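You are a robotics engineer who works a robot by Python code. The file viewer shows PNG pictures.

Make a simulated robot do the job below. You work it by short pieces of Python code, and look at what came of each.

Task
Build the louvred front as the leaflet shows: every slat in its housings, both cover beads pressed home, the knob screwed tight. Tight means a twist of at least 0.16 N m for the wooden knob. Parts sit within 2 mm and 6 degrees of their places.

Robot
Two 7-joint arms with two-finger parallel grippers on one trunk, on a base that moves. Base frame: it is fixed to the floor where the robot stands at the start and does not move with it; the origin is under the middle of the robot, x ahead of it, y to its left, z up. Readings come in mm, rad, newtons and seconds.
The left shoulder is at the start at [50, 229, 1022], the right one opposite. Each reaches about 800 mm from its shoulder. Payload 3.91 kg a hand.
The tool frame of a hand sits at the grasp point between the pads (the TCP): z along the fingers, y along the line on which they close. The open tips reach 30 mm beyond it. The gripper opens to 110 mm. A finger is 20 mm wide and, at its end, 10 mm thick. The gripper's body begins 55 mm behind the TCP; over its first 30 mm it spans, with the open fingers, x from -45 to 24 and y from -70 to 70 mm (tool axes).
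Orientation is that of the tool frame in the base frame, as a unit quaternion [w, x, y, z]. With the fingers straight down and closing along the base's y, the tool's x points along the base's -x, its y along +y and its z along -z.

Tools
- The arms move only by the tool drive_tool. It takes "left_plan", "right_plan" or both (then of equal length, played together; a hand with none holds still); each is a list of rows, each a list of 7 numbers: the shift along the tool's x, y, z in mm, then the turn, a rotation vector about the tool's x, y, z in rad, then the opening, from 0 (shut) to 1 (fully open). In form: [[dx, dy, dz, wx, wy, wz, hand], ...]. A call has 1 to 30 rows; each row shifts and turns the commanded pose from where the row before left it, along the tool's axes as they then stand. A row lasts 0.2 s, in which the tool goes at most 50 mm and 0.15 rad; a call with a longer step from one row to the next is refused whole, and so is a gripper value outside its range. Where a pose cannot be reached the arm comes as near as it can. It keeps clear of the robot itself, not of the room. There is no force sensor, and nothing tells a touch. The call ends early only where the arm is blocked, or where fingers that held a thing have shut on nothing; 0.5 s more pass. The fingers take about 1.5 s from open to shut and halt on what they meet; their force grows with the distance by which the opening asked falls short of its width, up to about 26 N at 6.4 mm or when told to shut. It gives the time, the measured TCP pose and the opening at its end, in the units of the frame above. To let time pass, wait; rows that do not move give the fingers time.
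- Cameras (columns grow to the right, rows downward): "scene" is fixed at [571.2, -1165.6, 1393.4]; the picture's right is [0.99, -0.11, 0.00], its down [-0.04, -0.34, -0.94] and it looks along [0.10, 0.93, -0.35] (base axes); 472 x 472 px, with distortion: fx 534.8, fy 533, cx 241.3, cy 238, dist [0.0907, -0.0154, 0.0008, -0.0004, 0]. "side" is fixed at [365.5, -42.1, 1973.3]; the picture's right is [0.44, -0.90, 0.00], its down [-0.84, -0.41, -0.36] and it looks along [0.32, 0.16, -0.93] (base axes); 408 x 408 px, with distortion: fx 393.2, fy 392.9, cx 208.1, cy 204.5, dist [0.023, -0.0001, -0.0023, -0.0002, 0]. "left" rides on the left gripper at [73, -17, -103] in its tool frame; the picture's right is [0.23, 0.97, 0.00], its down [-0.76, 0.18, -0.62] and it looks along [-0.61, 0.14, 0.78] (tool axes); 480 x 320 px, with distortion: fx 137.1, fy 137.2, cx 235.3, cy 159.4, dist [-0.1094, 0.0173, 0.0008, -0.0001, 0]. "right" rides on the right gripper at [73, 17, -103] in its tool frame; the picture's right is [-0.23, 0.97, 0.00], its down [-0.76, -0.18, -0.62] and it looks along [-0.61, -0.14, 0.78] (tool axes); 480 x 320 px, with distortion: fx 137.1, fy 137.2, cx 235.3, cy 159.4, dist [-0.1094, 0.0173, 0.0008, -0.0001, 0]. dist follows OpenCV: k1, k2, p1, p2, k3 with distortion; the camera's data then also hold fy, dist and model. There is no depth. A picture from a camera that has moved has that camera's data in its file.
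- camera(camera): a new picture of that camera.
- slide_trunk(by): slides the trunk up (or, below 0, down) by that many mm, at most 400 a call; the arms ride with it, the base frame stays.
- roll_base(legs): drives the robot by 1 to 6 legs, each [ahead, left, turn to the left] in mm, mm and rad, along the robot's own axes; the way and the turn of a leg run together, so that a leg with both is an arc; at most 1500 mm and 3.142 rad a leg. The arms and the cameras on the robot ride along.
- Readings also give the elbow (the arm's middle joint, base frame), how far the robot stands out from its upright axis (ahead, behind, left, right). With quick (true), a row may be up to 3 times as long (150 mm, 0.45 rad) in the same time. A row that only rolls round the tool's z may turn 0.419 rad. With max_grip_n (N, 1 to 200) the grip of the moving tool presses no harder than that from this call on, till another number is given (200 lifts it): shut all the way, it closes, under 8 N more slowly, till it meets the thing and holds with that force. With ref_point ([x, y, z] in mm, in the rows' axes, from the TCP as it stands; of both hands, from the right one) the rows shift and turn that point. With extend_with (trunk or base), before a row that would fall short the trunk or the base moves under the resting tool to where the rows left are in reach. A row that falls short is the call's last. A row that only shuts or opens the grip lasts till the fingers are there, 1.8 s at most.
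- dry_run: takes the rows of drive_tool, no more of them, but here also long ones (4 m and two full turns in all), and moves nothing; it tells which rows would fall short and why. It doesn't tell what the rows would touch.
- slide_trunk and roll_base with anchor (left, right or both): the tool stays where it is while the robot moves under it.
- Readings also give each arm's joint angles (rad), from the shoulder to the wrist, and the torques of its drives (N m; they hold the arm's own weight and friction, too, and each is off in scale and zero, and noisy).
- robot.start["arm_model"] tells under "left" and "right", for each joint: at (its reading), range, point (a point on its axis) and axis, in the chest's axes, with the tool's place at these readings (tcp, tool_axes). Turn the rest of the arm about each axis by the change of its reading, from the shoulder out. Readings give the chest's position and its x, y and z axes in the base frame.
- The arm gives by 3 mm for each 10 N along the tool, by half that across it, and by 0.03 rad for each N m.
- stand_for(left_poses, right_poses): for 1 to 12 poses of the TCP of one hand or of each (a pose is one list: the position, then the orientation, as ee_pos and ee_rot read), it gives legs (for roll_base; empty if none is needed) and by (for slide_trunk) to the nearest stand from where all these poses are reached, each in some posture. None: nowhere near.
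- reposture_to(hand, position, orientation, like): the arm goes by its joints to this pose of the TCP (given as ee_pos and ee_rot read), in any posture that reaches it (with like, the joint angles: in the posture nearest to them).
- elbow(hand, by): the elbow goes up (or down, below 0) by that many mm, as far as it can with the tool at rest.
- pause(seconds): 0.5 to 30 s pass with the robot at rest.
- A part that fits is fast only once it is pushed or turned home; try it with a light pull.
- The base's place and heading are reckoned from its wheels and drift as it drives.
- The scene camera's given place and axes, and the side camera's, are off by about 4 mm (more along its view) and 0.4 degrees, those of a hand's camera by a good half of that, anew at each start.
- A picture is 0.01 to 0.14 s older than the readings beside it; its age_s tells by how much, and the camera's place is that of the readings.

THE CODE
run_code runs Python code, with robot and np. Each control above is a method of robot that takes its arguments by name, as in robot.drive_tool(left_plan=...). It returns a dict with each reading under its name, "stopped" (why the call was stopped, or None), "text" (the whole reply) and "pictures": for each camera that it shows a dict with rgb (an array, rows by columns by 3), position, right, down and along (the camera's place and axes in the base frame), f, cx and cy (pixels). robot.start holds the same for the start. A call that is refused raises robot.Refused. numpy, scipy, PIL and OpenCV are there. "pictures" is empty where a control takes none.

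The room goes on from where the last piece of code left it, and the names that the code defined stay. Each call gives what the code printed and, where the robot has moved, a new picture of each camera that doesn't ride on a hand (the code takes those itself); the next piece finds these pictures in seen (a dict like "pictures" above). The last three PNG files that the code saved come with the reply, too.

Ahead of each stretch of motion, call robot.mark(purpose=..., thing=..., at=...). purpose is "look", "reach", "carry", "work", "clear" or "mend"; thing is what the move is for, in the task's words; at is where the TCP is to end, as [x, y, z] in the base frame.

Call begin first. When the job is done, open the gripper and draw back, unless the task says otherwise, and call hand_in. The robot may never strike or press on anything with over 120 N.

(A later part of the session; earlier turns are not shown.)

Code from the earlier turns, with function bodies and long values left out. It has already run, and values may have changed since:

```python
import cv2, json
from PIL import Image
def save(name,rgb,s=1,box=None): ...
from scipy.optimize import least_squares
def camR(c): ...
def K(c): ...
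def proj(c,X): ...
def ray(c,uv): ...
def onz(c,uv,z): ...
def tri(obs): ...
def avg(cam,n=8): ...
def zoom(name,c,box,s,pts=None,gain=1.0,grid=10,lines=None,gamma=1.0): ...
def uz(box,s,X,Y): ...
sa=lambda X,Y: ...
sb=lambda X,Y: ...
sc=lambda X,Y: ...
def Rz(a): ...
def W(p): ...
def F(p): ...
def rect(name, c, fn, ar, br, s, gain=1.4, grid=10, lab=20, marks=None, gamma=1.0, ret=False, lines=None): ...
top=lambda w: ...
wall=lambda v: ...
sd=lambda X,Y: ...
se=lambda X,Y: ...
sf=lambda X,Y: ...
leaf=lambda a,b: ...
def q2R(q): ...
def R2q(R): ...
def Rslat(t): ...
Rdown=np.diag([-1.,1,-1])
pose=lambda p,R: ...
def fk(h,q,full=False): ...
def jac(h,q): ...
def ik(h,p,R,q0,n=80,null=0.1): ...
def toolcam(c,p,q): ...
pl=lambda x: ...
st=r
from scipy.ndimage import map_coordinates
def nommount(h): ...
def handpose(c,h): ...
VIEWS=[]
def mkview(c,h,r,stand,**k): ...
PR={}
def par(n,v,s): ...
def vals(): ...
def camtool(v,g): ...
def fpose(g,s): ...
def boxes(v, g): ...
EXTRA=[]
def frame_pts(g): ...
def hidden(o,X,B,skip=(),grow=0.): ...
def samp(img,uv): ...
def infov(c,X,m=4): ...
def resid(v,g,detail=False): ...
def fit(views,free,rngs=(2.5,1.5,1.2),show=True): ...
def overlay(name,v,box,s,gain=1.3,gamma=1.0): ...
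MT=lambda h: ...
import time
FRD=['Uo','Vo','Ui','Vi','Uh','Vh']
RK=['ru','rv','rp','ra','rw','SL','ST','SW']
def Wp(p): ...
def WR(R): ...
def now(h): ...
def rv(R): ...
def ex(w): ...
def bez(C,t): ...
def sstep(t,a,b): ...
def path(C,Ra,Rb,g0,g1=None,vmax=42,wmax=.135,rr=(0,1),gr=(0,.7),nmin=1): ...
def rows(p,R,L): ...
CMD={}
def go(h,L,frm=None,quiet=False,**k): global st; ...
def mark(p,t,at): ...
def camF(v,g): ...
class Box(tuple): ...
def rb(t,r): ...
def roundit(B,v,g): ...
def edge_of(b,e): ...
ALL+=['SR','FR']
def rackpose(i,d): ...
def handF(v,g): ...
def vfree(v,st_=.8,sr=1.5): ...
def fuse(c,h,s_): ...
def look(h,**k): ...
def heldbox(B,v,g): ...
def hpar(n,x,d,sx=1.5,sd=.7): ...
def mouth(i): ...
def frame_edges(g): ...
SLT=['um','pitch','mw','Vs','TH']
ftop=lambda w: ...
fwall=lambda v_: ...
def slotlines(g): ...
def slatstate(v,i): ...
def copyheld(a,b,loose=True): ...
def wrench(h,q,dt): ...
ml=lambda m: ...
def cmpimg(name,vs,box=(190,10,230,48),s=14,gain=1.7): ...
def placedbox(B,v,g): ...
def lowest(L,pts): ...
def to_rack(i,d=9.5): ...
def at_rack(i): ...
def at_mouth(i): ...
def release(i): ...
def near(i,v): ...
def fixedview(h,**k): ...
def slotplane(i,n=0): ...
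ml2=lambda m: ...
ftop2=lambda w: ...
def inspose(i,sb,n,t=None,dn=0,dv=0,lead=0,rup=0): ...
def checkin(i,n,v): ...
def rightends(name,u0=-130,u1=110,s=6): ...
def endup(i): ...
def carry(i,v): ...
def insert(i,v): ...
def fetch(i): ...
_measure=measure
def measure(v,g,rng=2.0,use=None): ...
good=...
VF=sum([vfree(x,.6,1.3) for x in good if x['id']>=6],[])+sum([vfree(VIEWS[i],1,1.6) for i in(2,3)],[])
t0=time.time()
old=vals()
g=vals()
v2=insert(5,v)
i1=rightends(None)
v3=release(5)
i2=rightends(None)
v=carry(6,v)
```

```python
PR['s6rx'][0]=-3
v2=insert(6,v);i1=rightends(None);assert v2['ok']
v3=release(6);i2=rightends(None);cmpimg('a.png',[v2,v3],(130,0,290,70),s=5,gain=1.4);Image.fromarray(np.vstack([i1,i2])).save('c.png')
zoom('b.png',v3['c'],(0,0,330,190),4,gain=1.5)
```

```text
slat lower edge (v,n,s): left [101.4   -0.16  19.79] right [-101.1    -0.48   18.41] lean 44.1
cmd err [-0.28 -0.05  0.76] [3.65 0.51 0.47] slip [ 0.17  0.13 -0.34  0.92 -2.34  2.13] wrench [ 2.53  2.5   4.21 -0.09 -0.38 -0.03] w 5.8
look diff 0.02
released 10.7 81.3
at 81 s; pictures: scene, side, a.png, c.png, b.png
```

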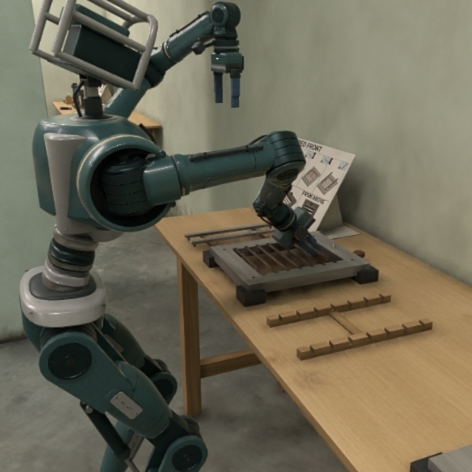

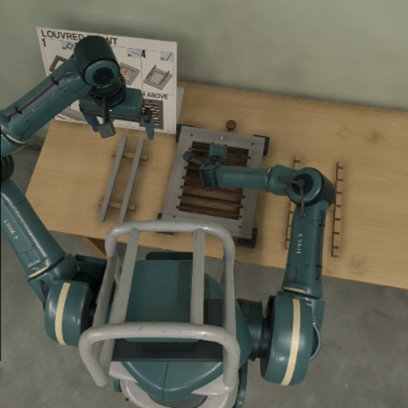

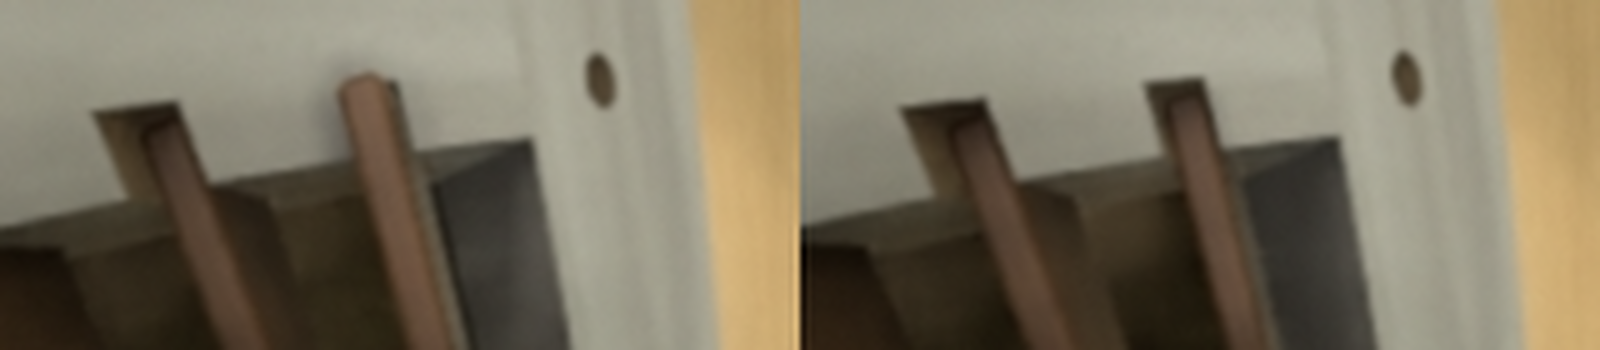

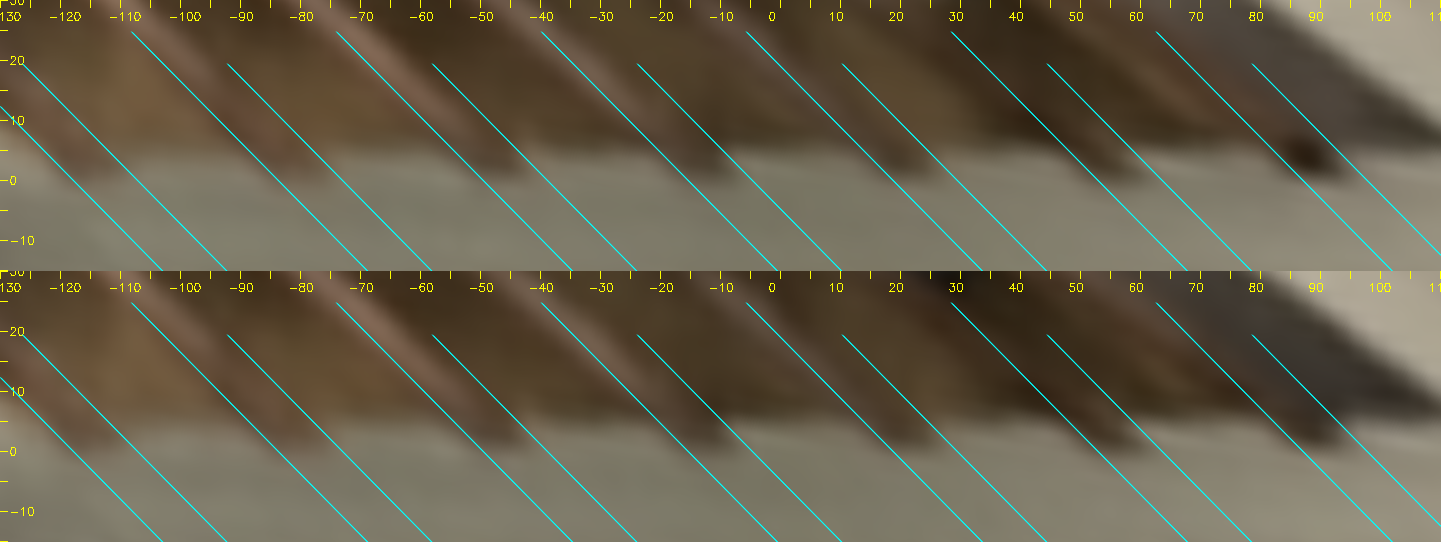

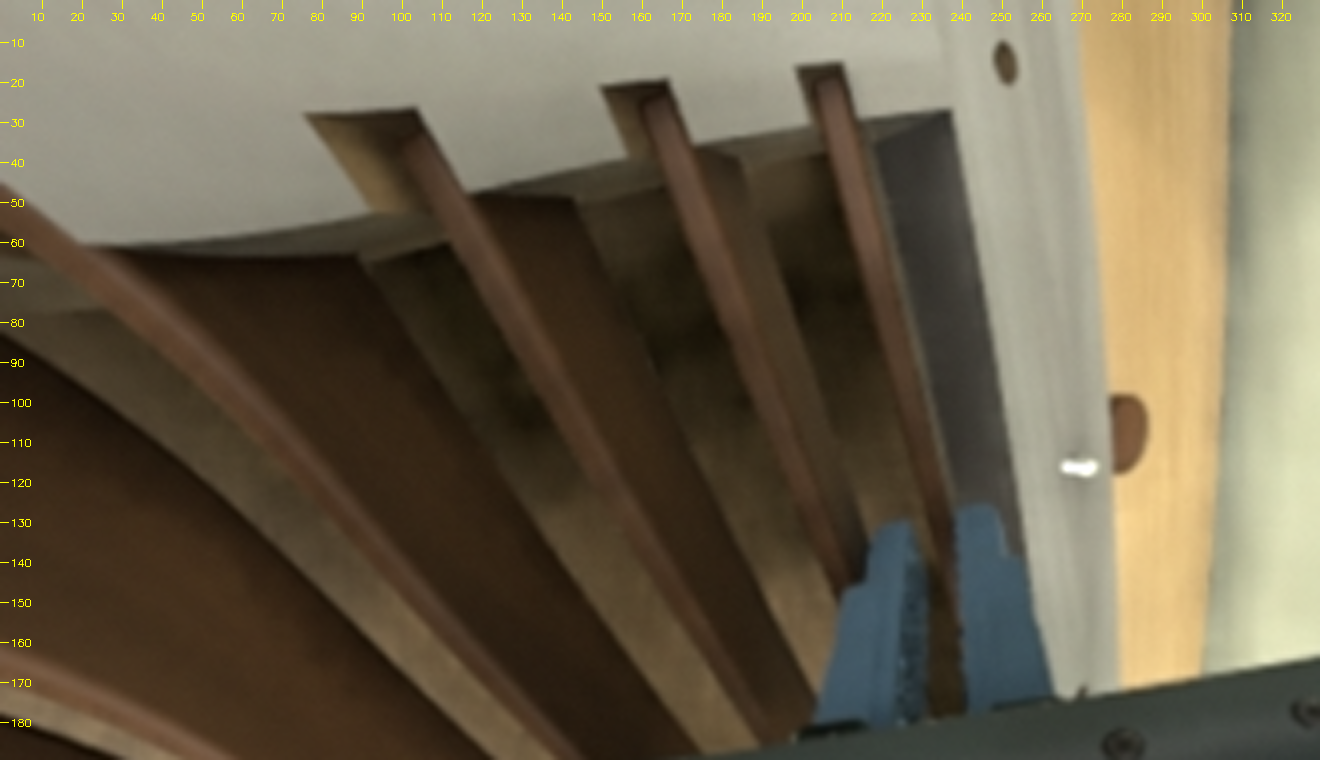

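```python
for n,v_,s_ in[('bu0',-34.5,4),('bv0',263.5,4),('ba0',0,15),('bu1',-34.5,4),('bv1',324,4),('ba1',0,15),('bw',-24,3),('BL',313,4),('BW',18,2),('BT',7.5,1.5),('BR',1,.7)]: par(n,v_,s_)
BEADS=[0,1]
def beadbox(B,v,g):
    for i in v.get('beads',[0,1]):
        B['bead%d'%i]=rb((np.array([g['bu%d'%i],g['bv%d'%i],g['bw']-g['BT']/2]),Rz(g['ba%d'%i]/1000),np.array([g['BL'],g['BW'],g['BT']])/2),g['BR'])
    n=v.get('held')
    if n and n[0]=='b':
        p,R=handF(v,g);Q=cv2.Rodrigues(np.array([g[n+'r'+a] for a in'xyz'])/1000)[0]
        c=np.array([0,g[n+'ty'],30-g[n+'tz']])+Q@[g[n+'tx'],0,g['BT']/2]
        B['held']=rb((p+R@c,R@Q,np.array([g['BL'],g['BW'],g['BT']])/2),g['BR'])
EXTRA[:]=[roundit,heldbox,placedbox,beadbox]
BD=['bu0','bv0','ba0','bu1','bv1','ba1','bw','BL','BW','BT']
for i in(2,3): VIEWS[i]['use']=('frame','bead')
for i in(4,5): VIEWS[i]['use']=('frame','bead','rack')
fit(VIEWS[2:6],BD,(1.5,1.2,1));overlay('a.png',VIEWS[5],(175,210,295,255),12);overlay('b.png',VIEWS[3],(200,40,300,150),9)
g=vals();c=camF(dict(c=avg('scene',2),h='scene',stand=0),g)
o,Rf=fpose(g,1);ch=(np.array(st['chest position'])-o)@Rf;print('chest',ch,st['robot x, y, heading'])
rect('c.png',c,fwall(-110),(-700,-100),(150,-450),1.5,gain=1.8,grid=50,lab=50,lines=[[(-100,-50),(-237,-50),(-237,-80),(-100,-80)]])
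```

```text
bu0=-33.95(1.50) bv0=267.23(0.43) ba0=3.66(4.06) bu1=-33.79(1.42) bv1=327.73(0.55) ba1=8.44(4.42) bw=-24.16(0.81) BL=311.80(2.58) BW=15.58(0.65) BT=9.87(1.00)
2 right 123 med 0.12 [-0.07 -0.04 -0.04 -0.13]
3 left 180 med 0.16 [-0.09 -0.08  0.13  0.    0.15  0.2 ]
4 side 392 med 0.14 [ 0.22 -0.05 -0.11 -0.04 -0.07  0.02 -0.01  0.  ]
5 scene 277 med 0.11 [ 0.04 -0.1  -0.1   0.18  0.11  0.15  0.01 -0.05]
chest [-500.05   -0.61  295.71] [361.4, 25.5, 0.282]
at 81 s; pictures: a.png, b.png, c.png
```

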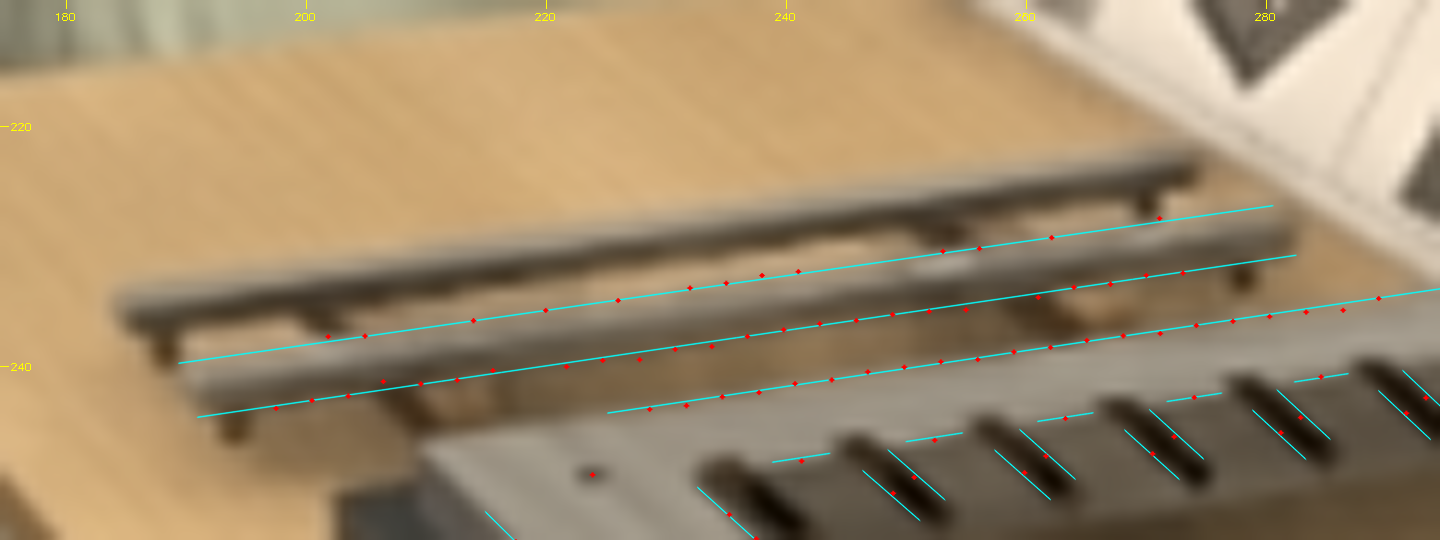

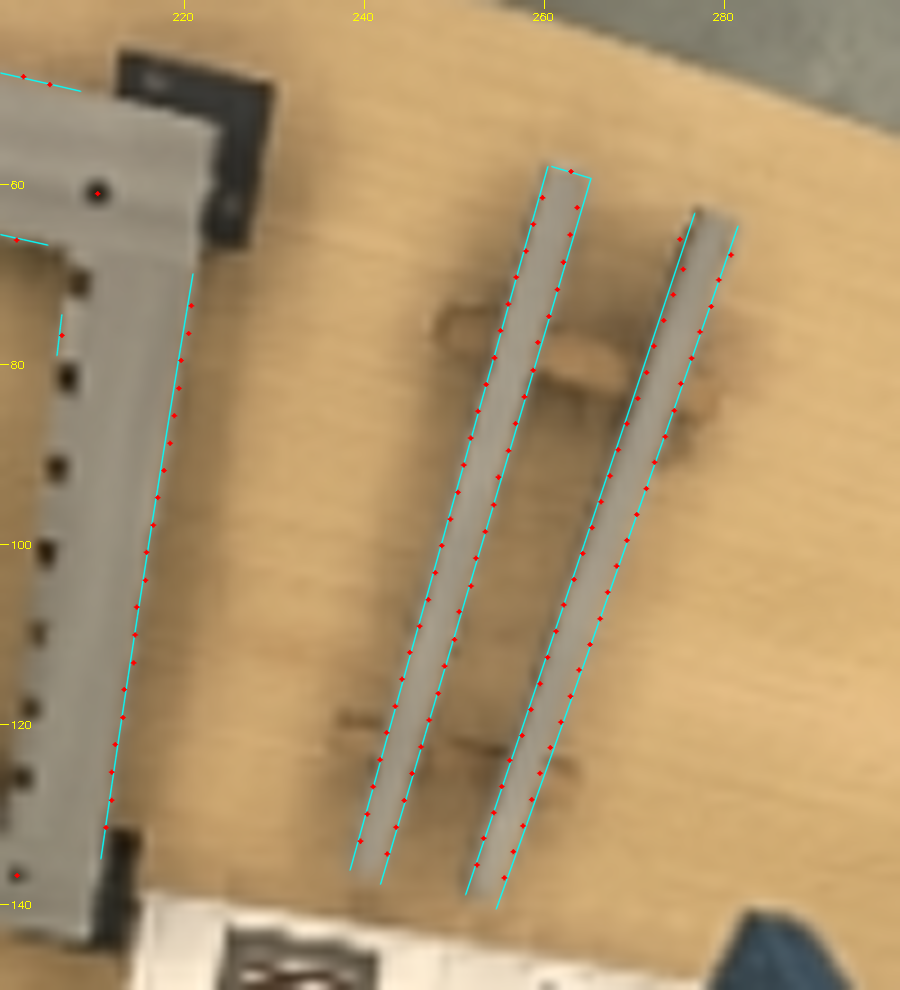

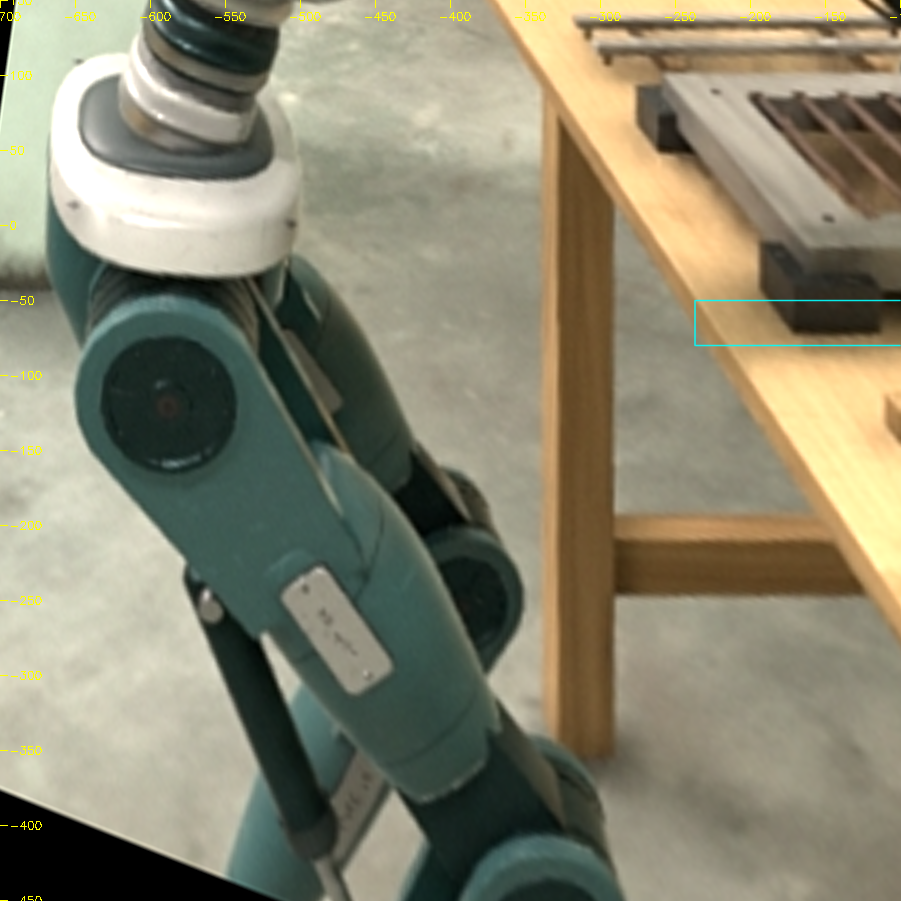

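```python
def go2(Ll,Lr,frml=None,frmr=None,**k):
    global st
    n=max(len(Ll),len(Lr));Ll=Ll+[Ll[-1]]*(n-len(Ll));Lr=Lr+[Lr[-1]]*(n-len(Lr))
    a=rows(*(frml or CMD['left']),Ll);b=rows(*(frmr or CMD['right']),Lr)
    d=robot.dry_run(left_plan=a,right_plan=b)['text'];assert d.startswith('every row'),d
    st=robot.drive_tool(left_plan=a,right_plan=b,**k);CMD['left']=Ll[-1][:2];CMD['right']=Lr[-1][:2]
    print('t',st['time'],n,st['stopped'],[(now(h)[0],st[h+'_width'],st[h+'_joint angles']) for h in('left','right')])
DX=np.array([115,0,0.])
p,R=CMD['right'];p1=p-R[:,2]*30;park=np.array([60,-295,85.]);Rp=Rz(.15)@Rdown
Lr=[(p-R[:,2]*10,R,10.5),(p1,R,10.5)]+path([p1,p1+[-5,0,65],park-DX],R,Rp,10.5,58,rr=(0,1),gr=(.25,1))
vl=look('left',use=('frame',));pl_,Rl=handF(vl,vals())
Ll=path([pl_,np.array([-40,262,300.])-DX,np.array([-62,267,150.])-DX*.55],Rl,Rdown,110,40,vmax=28)
print(len(Lr),len(Ll),lowest(Lr,[[0,-40,30],[0,40,30],[0,-60,-55]]))
print(robot.dry_run(left_plan=rows(pl_,Rl,Ll))['text'],robot.dry_run(right_plan=rows(p,R,Lr))['text'])
```

```text
18 12 [(65, 0, -21), (51, 0, -7), (50, 0, -4), (49, -2, 3), (47, -6, 11), (44, -14, 19), (40, -25, 26), (34, -38, 32), (28, -55, 38), (21, -74, 43), (13, -96, 47), (5, -121, 50), (-4, -150, 53), (-15, -181, 55), (-27, -214, 56), (-40, -251, 56), (-50, -282, 55), (-55, -295, 54)]
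every row is in reach every row is in reach
at 81 s; pictures: scene, side
```

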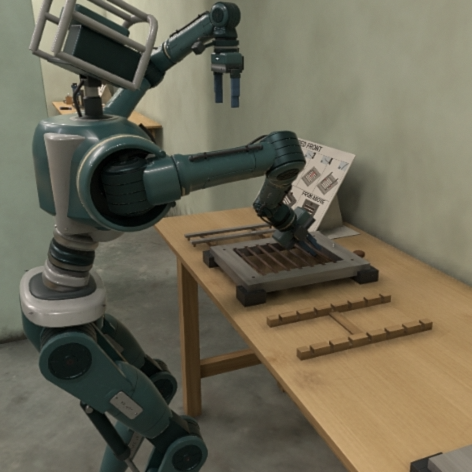

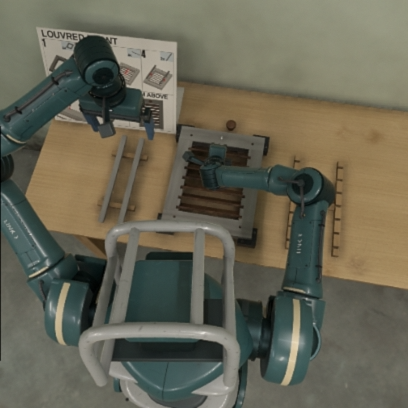

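```python
p2=p1+[-8,-2,22]
Lr=[(p-R[:,2]*10,R,10.5),(p1,R,10.5),(p2,R,10.5)]+path([p2,p2+[-12,-15,42],park-DX],R,Rp,10.5,58,gr=(.2,1),wmax=.145)
pv=np.array([-62,267,145.])-DX
Ll=path([pl_,pv+[0,0,90],pv],Rl,Rdown,110,40,vmax=20)
print(len(Ll),len(Lr))
mark("reach","first cover bead",[-34,267,0])
go2(Ll,Lr,frml=(pl_,Rl))
vr1=look('right',use=('frame',));vl1=look('left',use=('frame','bead'))
st=robot.roll_base(legs=[[115.,0.,0.]]);print(st['stopped'],st['time'],st['robot x, y, heading'],st['chest position'])
g=vals();par('X2',g['X1'],4);par('Y2',g['Y1'],4);par('A2',g['A1'],6);STAND=2;CMD.clear()
vr=look('right',use=('frame',));vl=look('left',use=('frame','bead','tip','fin'))
fit([vl,vr],['X2','Y2','A2'],(3,2,1.2))
overlay('a.png',vl,(0,0,360,190),4);overlay('b.png',vr,(160,0,480,200),4);save('c.png',vl1['c']['rgb'],3)
```

```text
17 18
t 85.2 18 None [(array([-176.94,  266.83,  146.09]), 39.8, [2.121, 1.239, -2.018, 2.318, 1.754, -1.511, 1.031]), (array([ -54.95, -295.68,   82.36]), 57.7, [1.957, 1.0, -2.14, 1.838, -1.426, 1.283, -2.531])]
None 86.7 [468.5, 59.3, 0.281] [471.2, 56.7, 1142.6]
X2=841.01(0.10) Y2=165.05(0.12) A2=283.54(0.64)
62 left 298 med 0.45 [ 0.15 -0.56  0.48  0.57]
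61 right 95 med 0.34 [-0.73 -0.09]
at 87 s; pictures: scene, side, a.png, b.png, c.png
```

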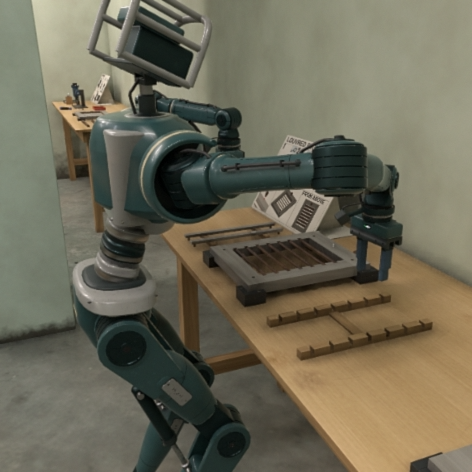

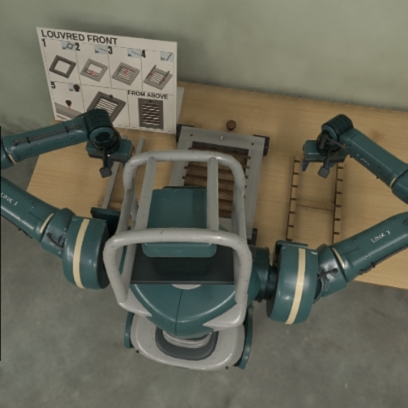

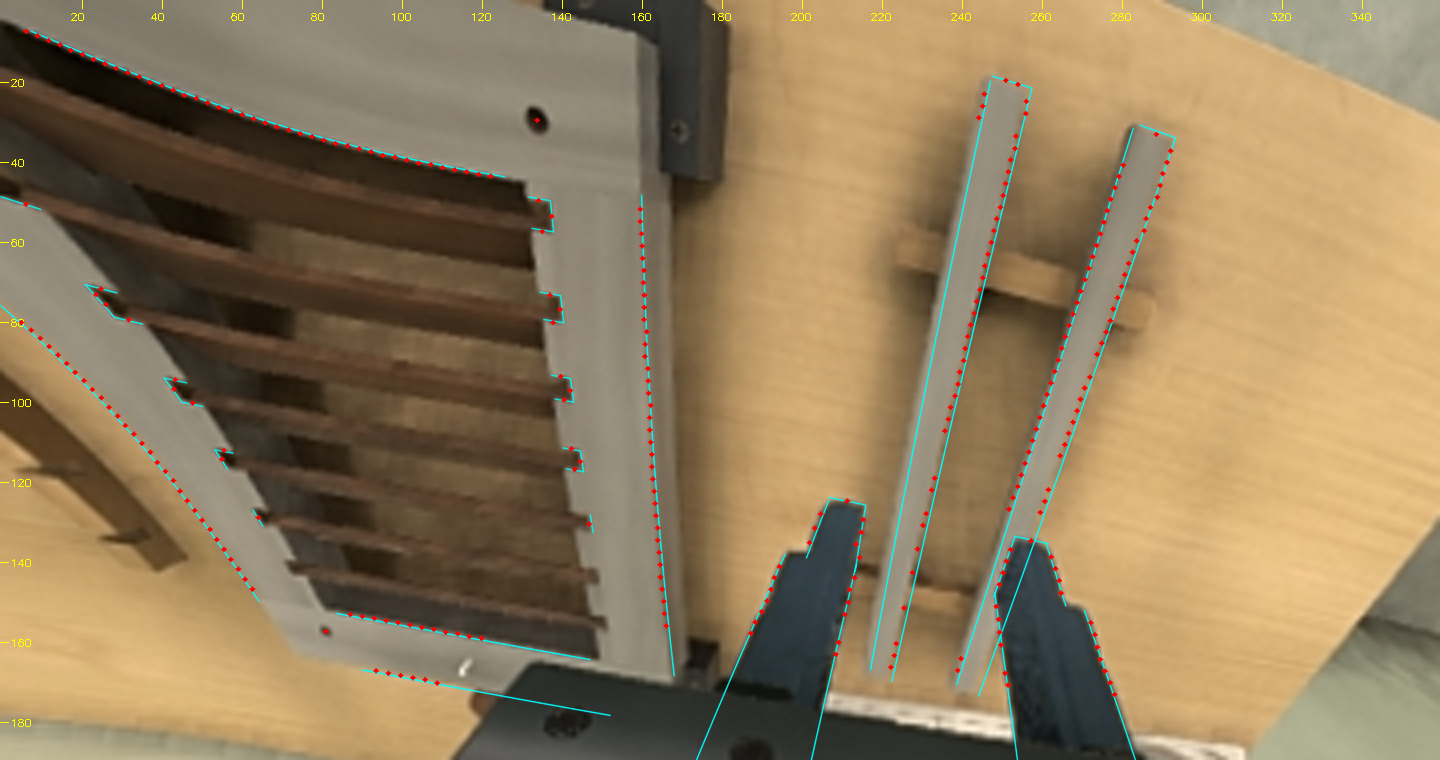

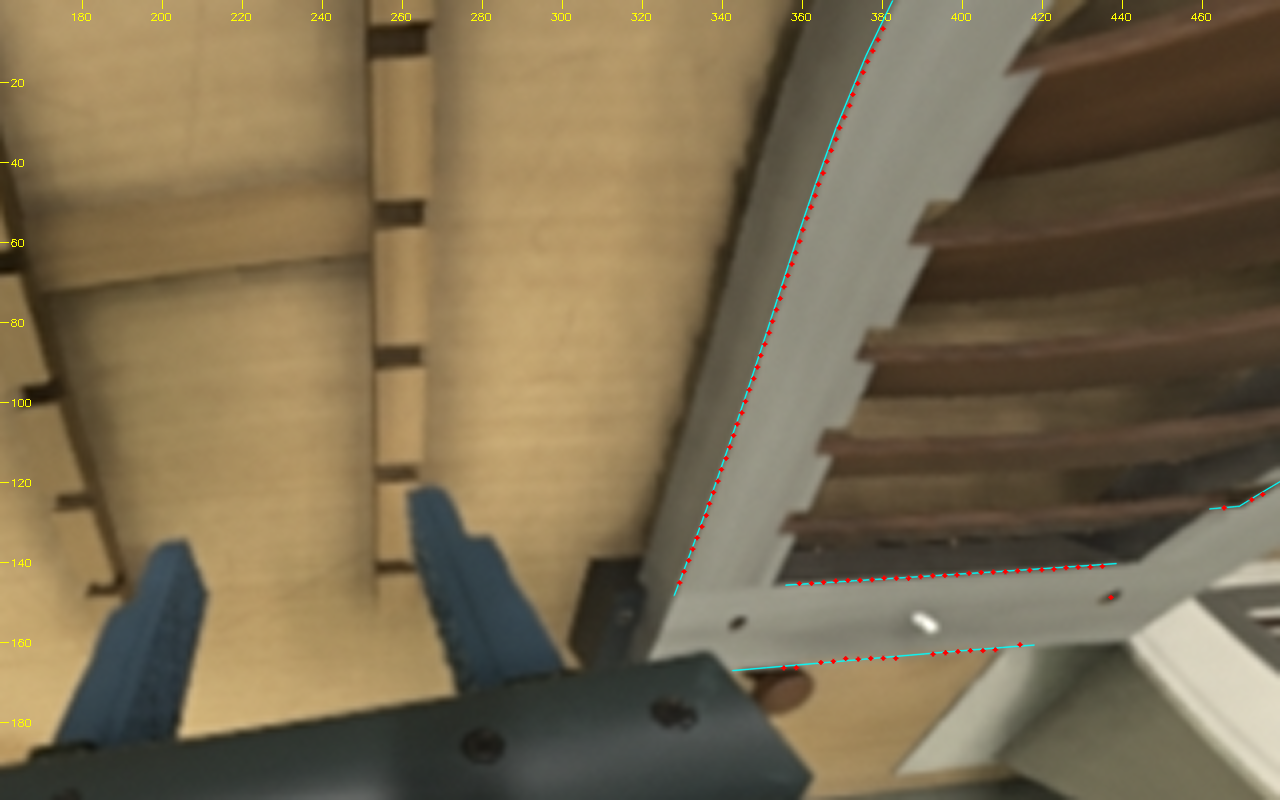

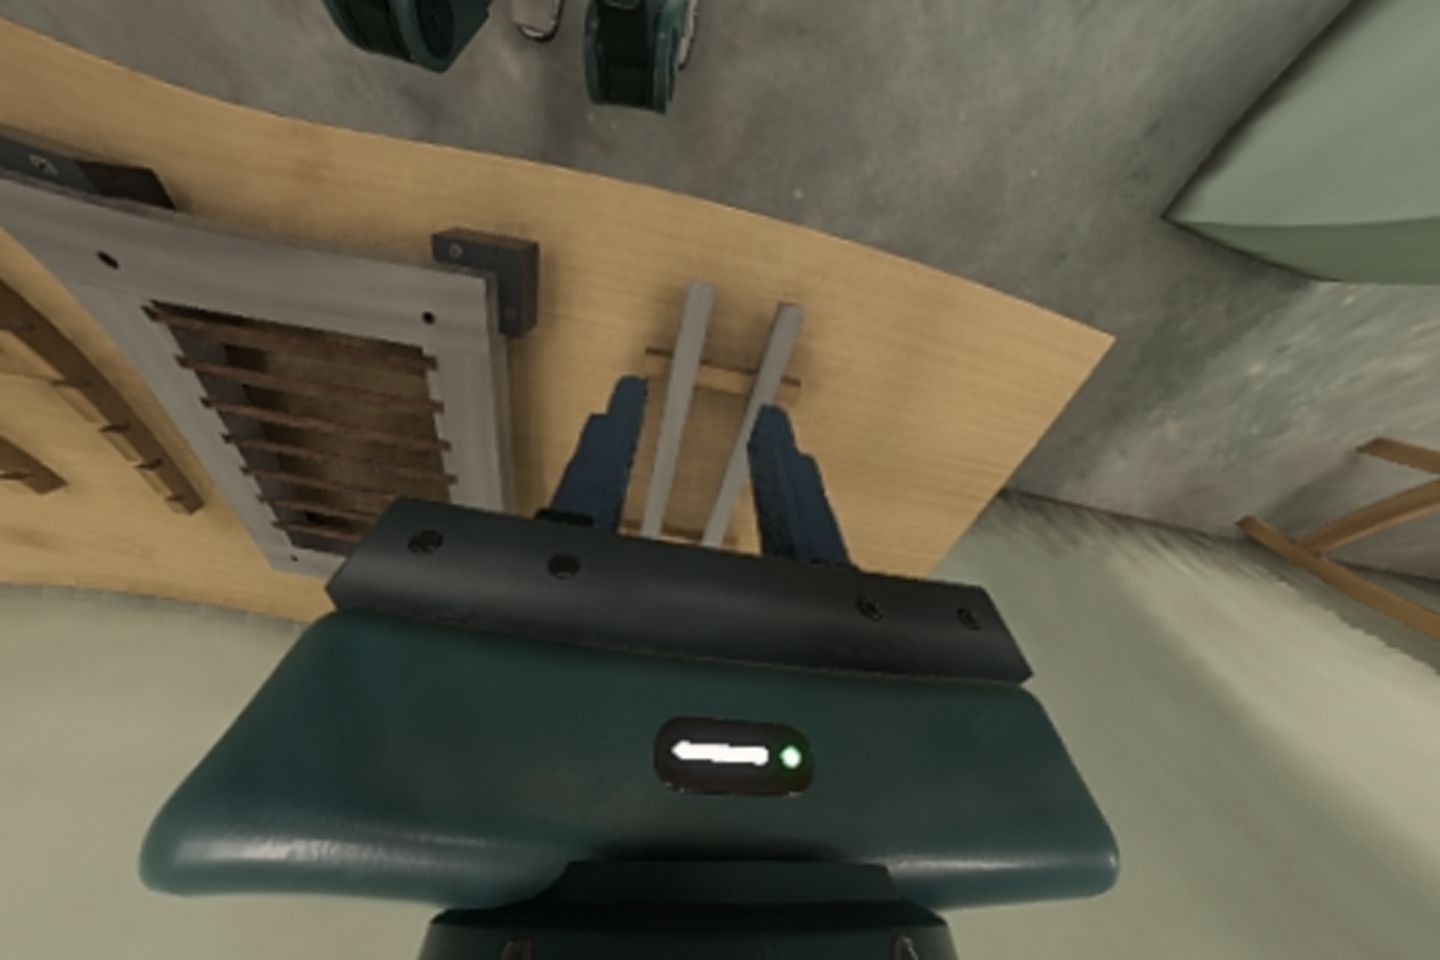

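```python
_boxes=boxes
def boxes(v,g):
    B=_boxes(v,g)
    if 'body' in B:
        p,R=handF(v,g);B['body']=(p+R@[0,0,-123],R,np.array([22.5,70 if v['w']>75 else 56,70]))
    return B
PR['bv0'][0]=265.5;PR['bv1'][0]=326.5;PR['BL'][0]=314
fit([vl1,vl],vfree(vl1,.6,1.3)+vfree(vl,.6,1.3)+BD+MT('left')+['X2','Y2','A2'],(2.5,2),False)
good2=[x for x in good if x['id'] in(0,1,2,3,4,5,6,7,8,9,10,19,36,47)]+[vl1,vr1,vl,vr]
VF=sum([vfree(x,.6,1.3) for x in good2 if x['id']>=6],[])+sum([vfree(VIEWS[i],1,1.6) for i in(2,3)],[])
def gfit(views,extra,show,rngs=(1.3,1.0)):
    VF=sum([vfree(x,.6,1.3) for x in views if x['id']>=6 and x['h'] in('left','right')],[])+sum([vfree(VIEWS[i],1,1.6) for i in(2,3)],[])
    HH=sum([MT(n) for n in sorted({x['held'] for x in views if x['held']})],[])
    old=vals();fit(views,list(dict.fromkeys(ALL+SLT+VF+HH+['X2','Y2','A2']+extra)),rngs,False);g=vals()
    print(' '.join('%s=%.2f>%.2f'%(k,old[k],g[k]) for k in show))
    print([(x['id'],round(float(np.median(np.abs(resid(x,g,True)[0]))),2)) for x in views])
gfit(good2,BD,MT('left')+['X2','Y2','A2','Z']+FRD+BD);g=vals()
overlay('a.png',vl,(120,0,310,190),6)
def bl(i):
    b=boxes(vl,g)['bead%d'%i];return [(b[0]+b[1]@[s*b[2][0],t*b[2][1],0])[:2] for s,t in((1,1),(1,-1),(-1,-1),(-1,1),(1,1))]
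ims=[rect(None,camF(x,g),ftop(g['bw']),(-210,140),(345,245),4,gain=1.3,marks=bl(0)+bl(1)) for x in(vl,vl1)]
for i in(0,1): ims.append(rect(None,camF(VIEWS[5],g),fwall(g['bv%d'%i]),(-210,140),(-10,-55),4,gain=1.5,marks=[(g['bu%d'%i]+s*g['Uh'],g['bw']-g['BT']-d) for s in(-1,1) for d in(0,5,10)]))
Image.fromarray(np.vstack(ims)).save('b.png')
```

```text
lefttx=1.46>1.40 leftty=1.98>1.82 lefttz=-1.30>-1.31 leftrx=-3.49>-4.50 leftry=-1.85>-1.18 leftrz=0.12>-0.96 X2=841.89>841.20 Y2=163.36>164.40 A2=279.10>280.87 Z=846.79>846.89 Uo=173.75>173.27 Vo=138.39>138.08 Ui=123.26>122.80 Vi=93.13>92.91 Uh=143.54>143.08 Vh=100.83>100.51 bu0=-34.79>-35.11 bv0=265.91>265.60 ba0=0.05>1.61 bu1=-35.03>-35.67 bv1=327.79>326.09 ba1=-0.77>-1.50 bw=-26.59>-23.62 BL=313.57>310.67 BW=16.71>16.42 BT=6.12>3.18
[(0, 0.17), (1, 0.18), (2, 0.15), (3, 0.12), (4, 0.12), (5, 0.13), (6, 0.12), (7, 0.13), (8, 0.14), (9, 0.13), (10, 0.14), (19, 0.11), (36, 0.12), (47, 0.12), (60, 0.13), (59, 0.13), (62, 0.15), (61, 0.13)]
at 87 s; pictures: a.png, b.png
```

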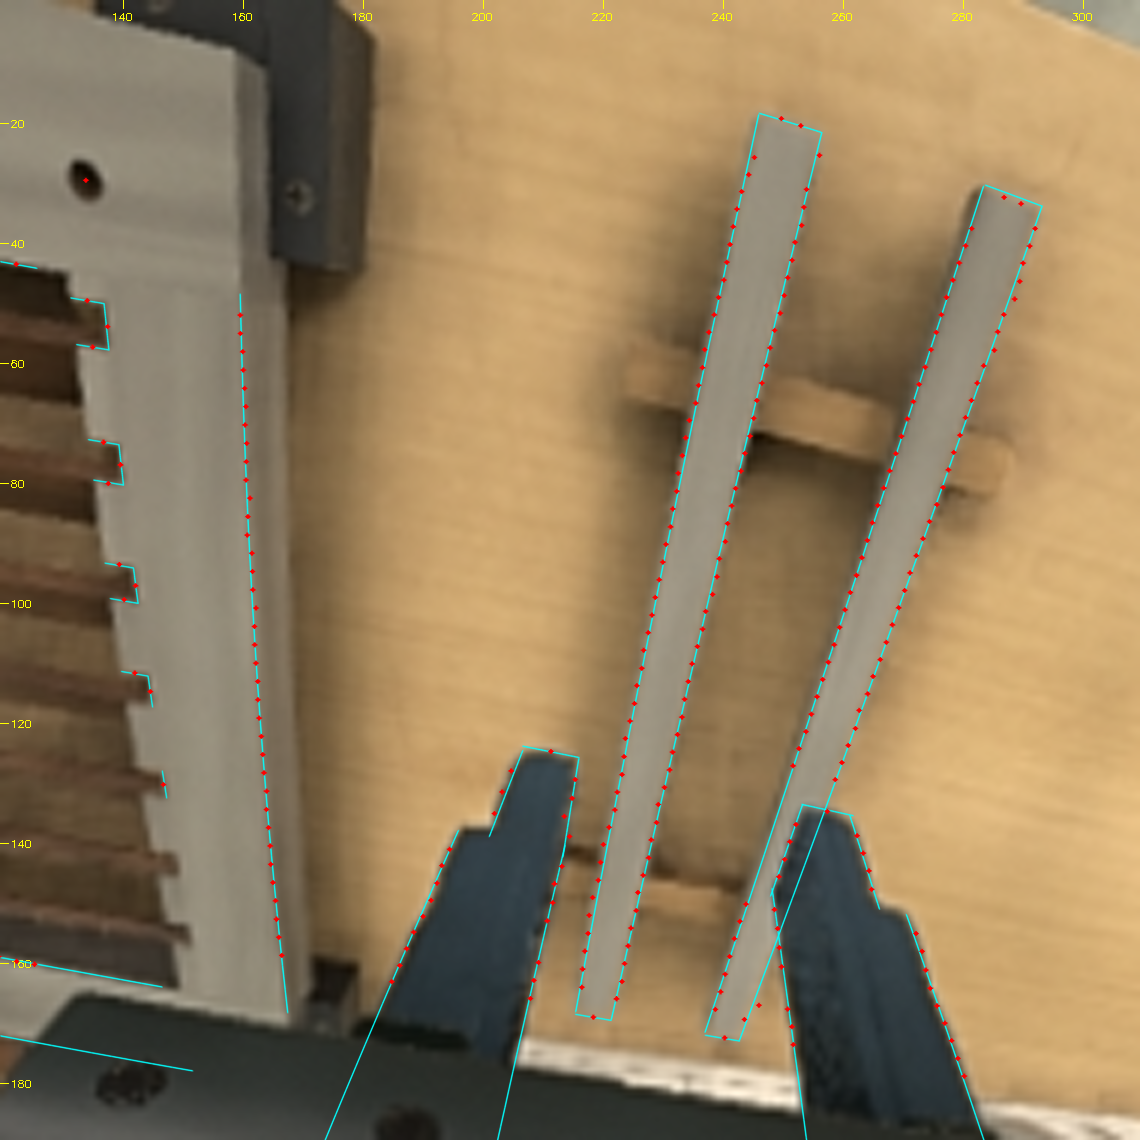

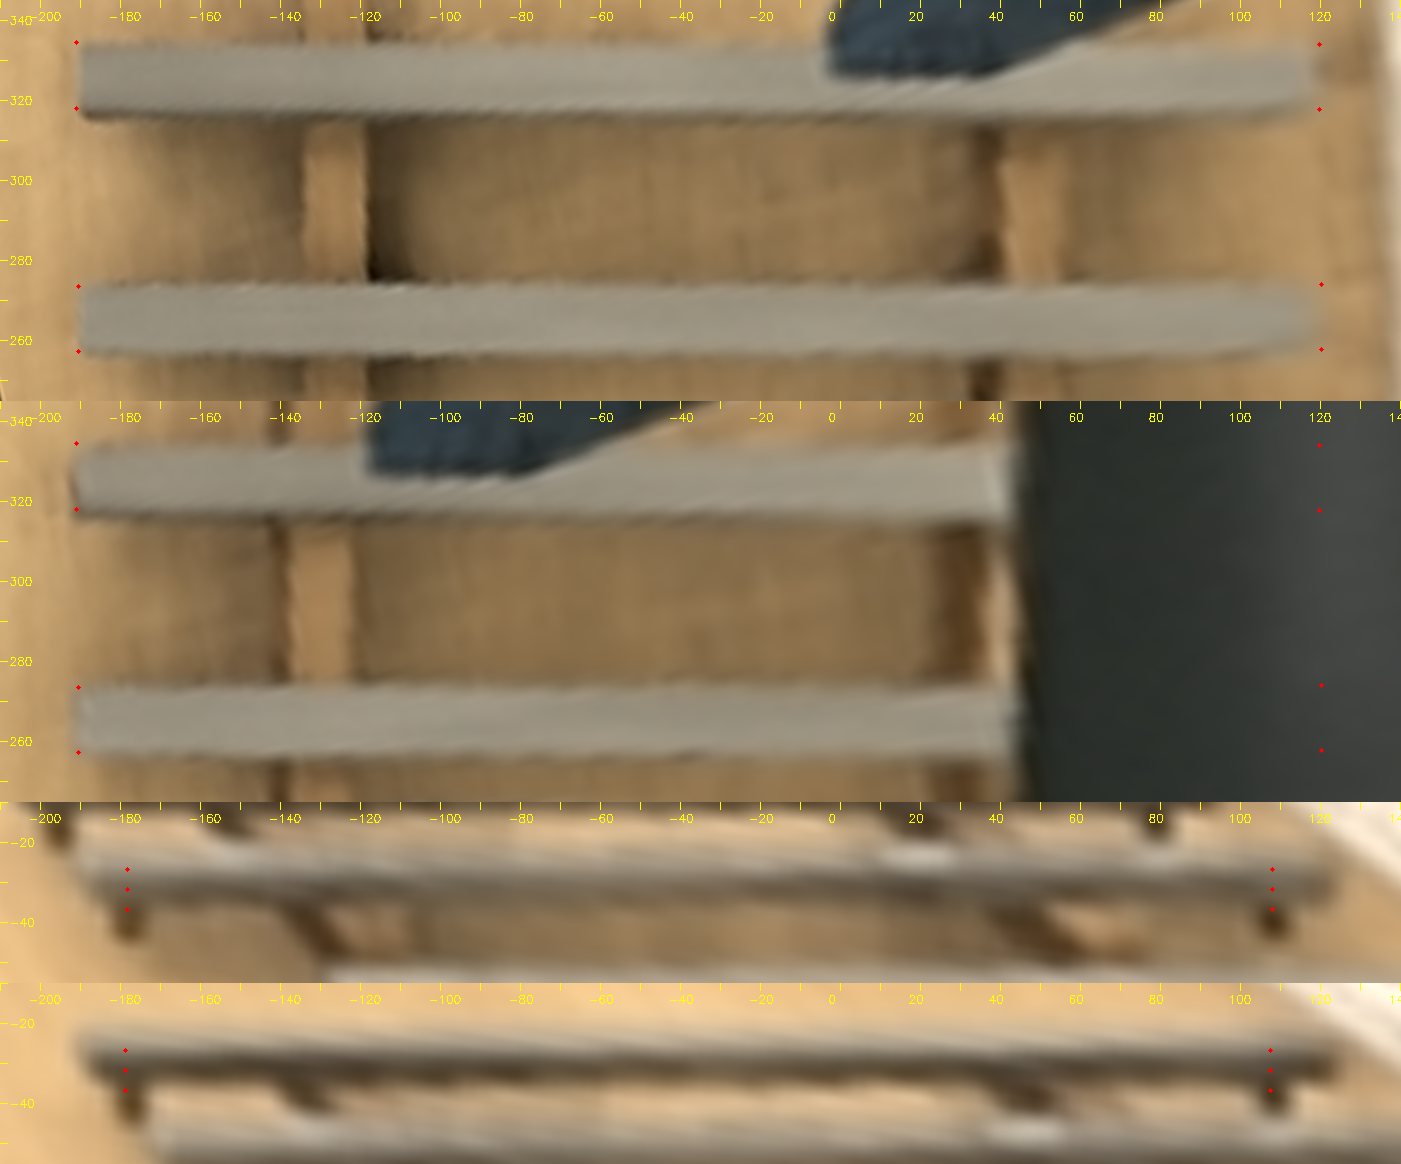

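```python
par('BT',8,.05);par('bw',-24,1)
_measure2=measure
def measure(v,g,rng=2.0,use=None):
    _measure2(v,g,rng,use);c=camF(v,g);B=boxes(v,g)
    def keep(m):
        k=m[0]
        if not(k[0].startswith('bead') or (k[0]=='held' and v['held'][0]=='b')): return True
        if v['h']=='scene': return False
        b=B[k[0]];a,e=edge_of(b,k[1])
        if k[1][0]==2: return False
        if (a-b[0])[2]>0 or ((a+e)/2-b[0])[2]>0: return True
        X=a+(e-a)*m[1].mean();d=np.diff(proj(c,[X,X+[0,0,8]]),axis=0)[0];wd=abs(d@m[3].mean(0))
        return wd<.9 or wd>4
    v['meas']=[m for m in v['meas'] if keep(m)]
gfit(good2,BD,MT('left')+BD);g=vals()
def beadpose(i,d):
    g=vals();return np.array([g['bu%d'%i],g['bv%d'%i],g['bw']-d+30]),Rz(g['ba%d'%i]/1000)@Rdown
p,R=handF(vl,g);pg,Rg=beadpose(0,5.3)
L=path([p,pg+[0,0,60],pg+[0,0,4]],R,Rg,40,vmax=35)+[(pg,Rg,40)]
mark("reach","first cover bead",pg);go('left',L,frm=(p,R))
v=look('left',use=('frame','bead','tip','fin'));fit([v],vfree(v,1.2,2.5),(2.5,1.5,1));g=vals();print(handF(v,g)[0],pg,1000*rv(Rg.T@handF(v,g)[1]))
overlay('a.png',v,(0,0,360,190),4)
```

```text
lefttx=1.40>1.40 leftty=1.82>1.83 lefttz=-1.31>-1.31 leftrx=-4.50>-4.38 leftry=-1.18>-1.12 leftrz=-0.96>-0.89 bu0=-35.11>-34.60 bv0=265.60>265.66 ba0=1.61>0.96 bu1=-35.67>-35.83 bv1=326.09>326.59 ba1=-1.50>-0.92 bw=-24.00>-23.49 BL=310.67>310.75 BW=16.42>16.07 BT=8.00>8.00
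[(0, 0.17), (1, 0.18), (2, 0.15), (3, 0.16), (4, 0.14), (5, 0.11), (6, 0.12), (7, 0.13), (8, 0.14), (9, 0.13), (10, 0.14), (19, 0.11), (36, 0.11), (47, 0.12), (60, 0.13), (59, 0.13), (62, 0.17), (61, 0.13)]
t 88.6 n 7 stop None at [-34.62 264.5    0.73] err(tool) [ 0.02 -1.15  0.48] rot mrad [1.35 0.76 1.99] read-cam [1.79 0.82 0.02] w 39.8 
   q [1.731, 1.114, -2.14, 2.175, 1.382, -1.182, 1.075] tq [6.83, 0.6, 4.09, 0.15, 0.1, -0.07, 0.07] chest [471.2, 57.3, 1142.2]
v63tx=0.54(0.26) v63ty=-0.14(0.13) v63tz=-0.49(0.21) v63rx=-0.97(1.38) v63ry=-2.17(1.09) v63rz=2.03(1.41)
63 left 332 med 0.15 []
[-35.23 264.94   0.58] [-34.6  265.66   1.21] [ 1.89 -1.33  0.5 ]
at 89 s; pictures: scene, side, a.png
```

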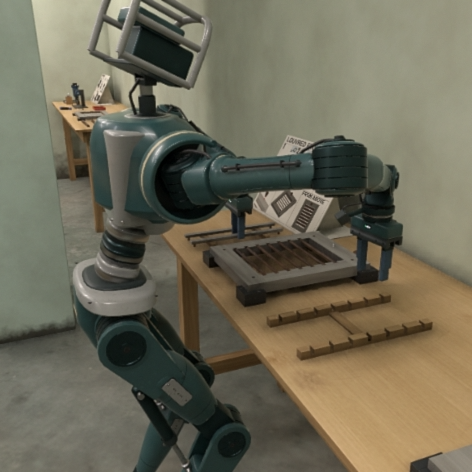

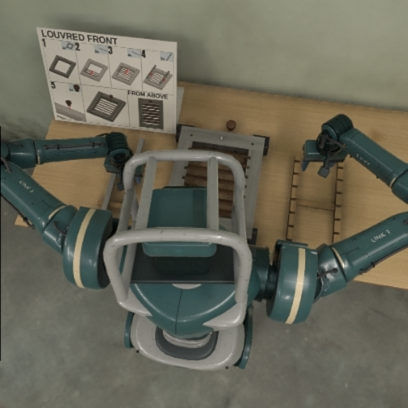

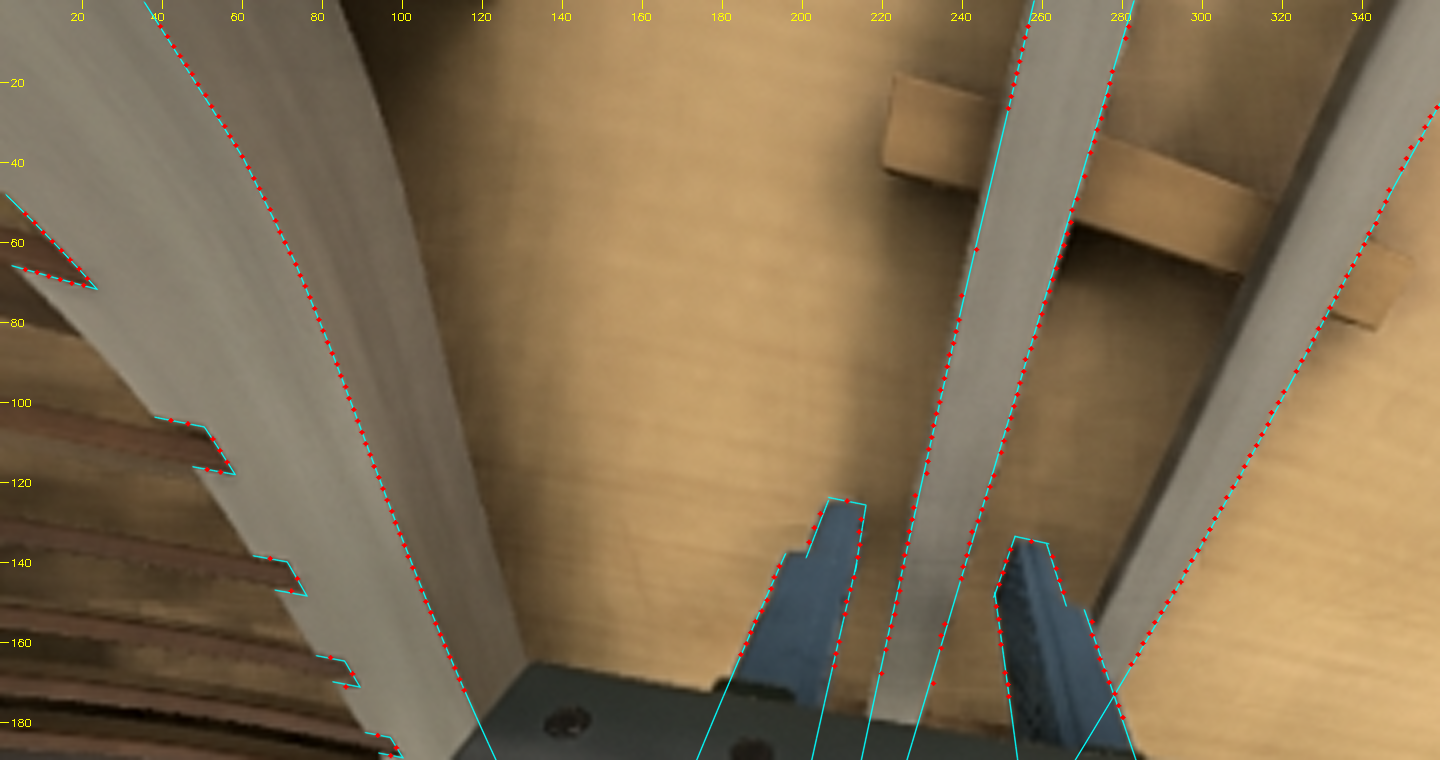

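```python
vg0=v;good2.append(v);gfit(good2,BD,MT('left')+BD)
p,R=CMD['left'];go('left',[(p,R,0)]);BEADS.remove(0)
v=look('left',use=('frame','bead'),beads=list(BEADS));fit([v],vfree(v,1.2,2.5),(2,1.2,1),False);g=vals();p,R=handF(v,g)
print(p,handF(vg0,g)[0])
def dowel_u(view,u,v_,w0,w1):
    c=camF(view,vals());uu=np.arange(-12,12.01,.25);Wg,Ug=np.meshgrid(np.linspace(w0,w1,7),uu,indexing='ij')
    uv=proj(c,np.c_[u+Ug.ravel(),v_+0*Ug.ravel(),Wg.ravel()]);I=map_coordinates(c['rgb'].mean(2),uv[:,::-1].T,order=3).reshape(Ug.shape).mean(0)
    f=lambda x:x[0]+x[1]*uu-x[2]*np.exp(-((uu-x[3])/x[4])**2/2)-I
    x=least_squares(f,[I.max(),0,np.ptp(I),0,3]).x;return round(x[3],2),round(x[2]),round(abs(x[4]),1)
for i in(0,1): print([dowel_u(VIEWS[5],g['bu%d'%i]+s*g['Uh'],g['bv%d'%i],-38.5,-42) for s in(-1,1)],g['bu%d'%i])
```

```text
lefttx=1.40>1.50 leftty=1.83>1.83 lefttz=-1.31>-1.16 leftrx=-4.38>-4.21 leftry=-1.12>-1.90 leftrz=-0.89>-1.12 bu0=-34.60>-34.52 bv0=265.66>265.72 ba0=0.96>-0.19 bu1=-35.83>-36.00 bv1=326.59>326.49 ba1=-0.92>-0.77 bw=-23.49>-23.46 BL=310.75>311.02 BW=16.07>16.35 BT=8.00>8.00
[(0, 0.17), (1, 0.17), (2, 0.14), (3, 0.18), (4, 0.15), (5, 0.11), (6, 0.12), (7, 0.13), (8, 0.14), (9, 0.13), (10, 0.14), (19, 0.11), (36, 0.12), (47, 0.12), (60, 0.15), (59, 0.14), (62, 0.15), (61, 0.13), (63, 0.14)]
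t 89.3 n 1 stop None at [-34.4  264.53   0.77] err(tool) [-0.21 -1.13  0.43] rot mrad [1.62 0.55 1.45] read-cam [ 1.74  0.72 -0.07] w 17.1 
   q [1.733, 1.114, -2.14, 2.175, 1.382, -1.182, 1.075] tq [6.49, 0.26, 4.06, -0.06, 0.02, 0.08, 0.05] chest [471.2, 57.3, 1142.2]
[-35.38 265.     1.06] [-35.16 264.97   0.72]
[(np.float64(0.21), 50, np.float64(3.5)), (np.float64(0.07), 50, np.float64(3.3))] -34.519428719755695
[(np.float64(2.28), 78, np.float64(3.6)), (np.float64(1.92), 76, np.float64(3.6))] -36.00088764497175
at 89 s; pictures: scene, side
```

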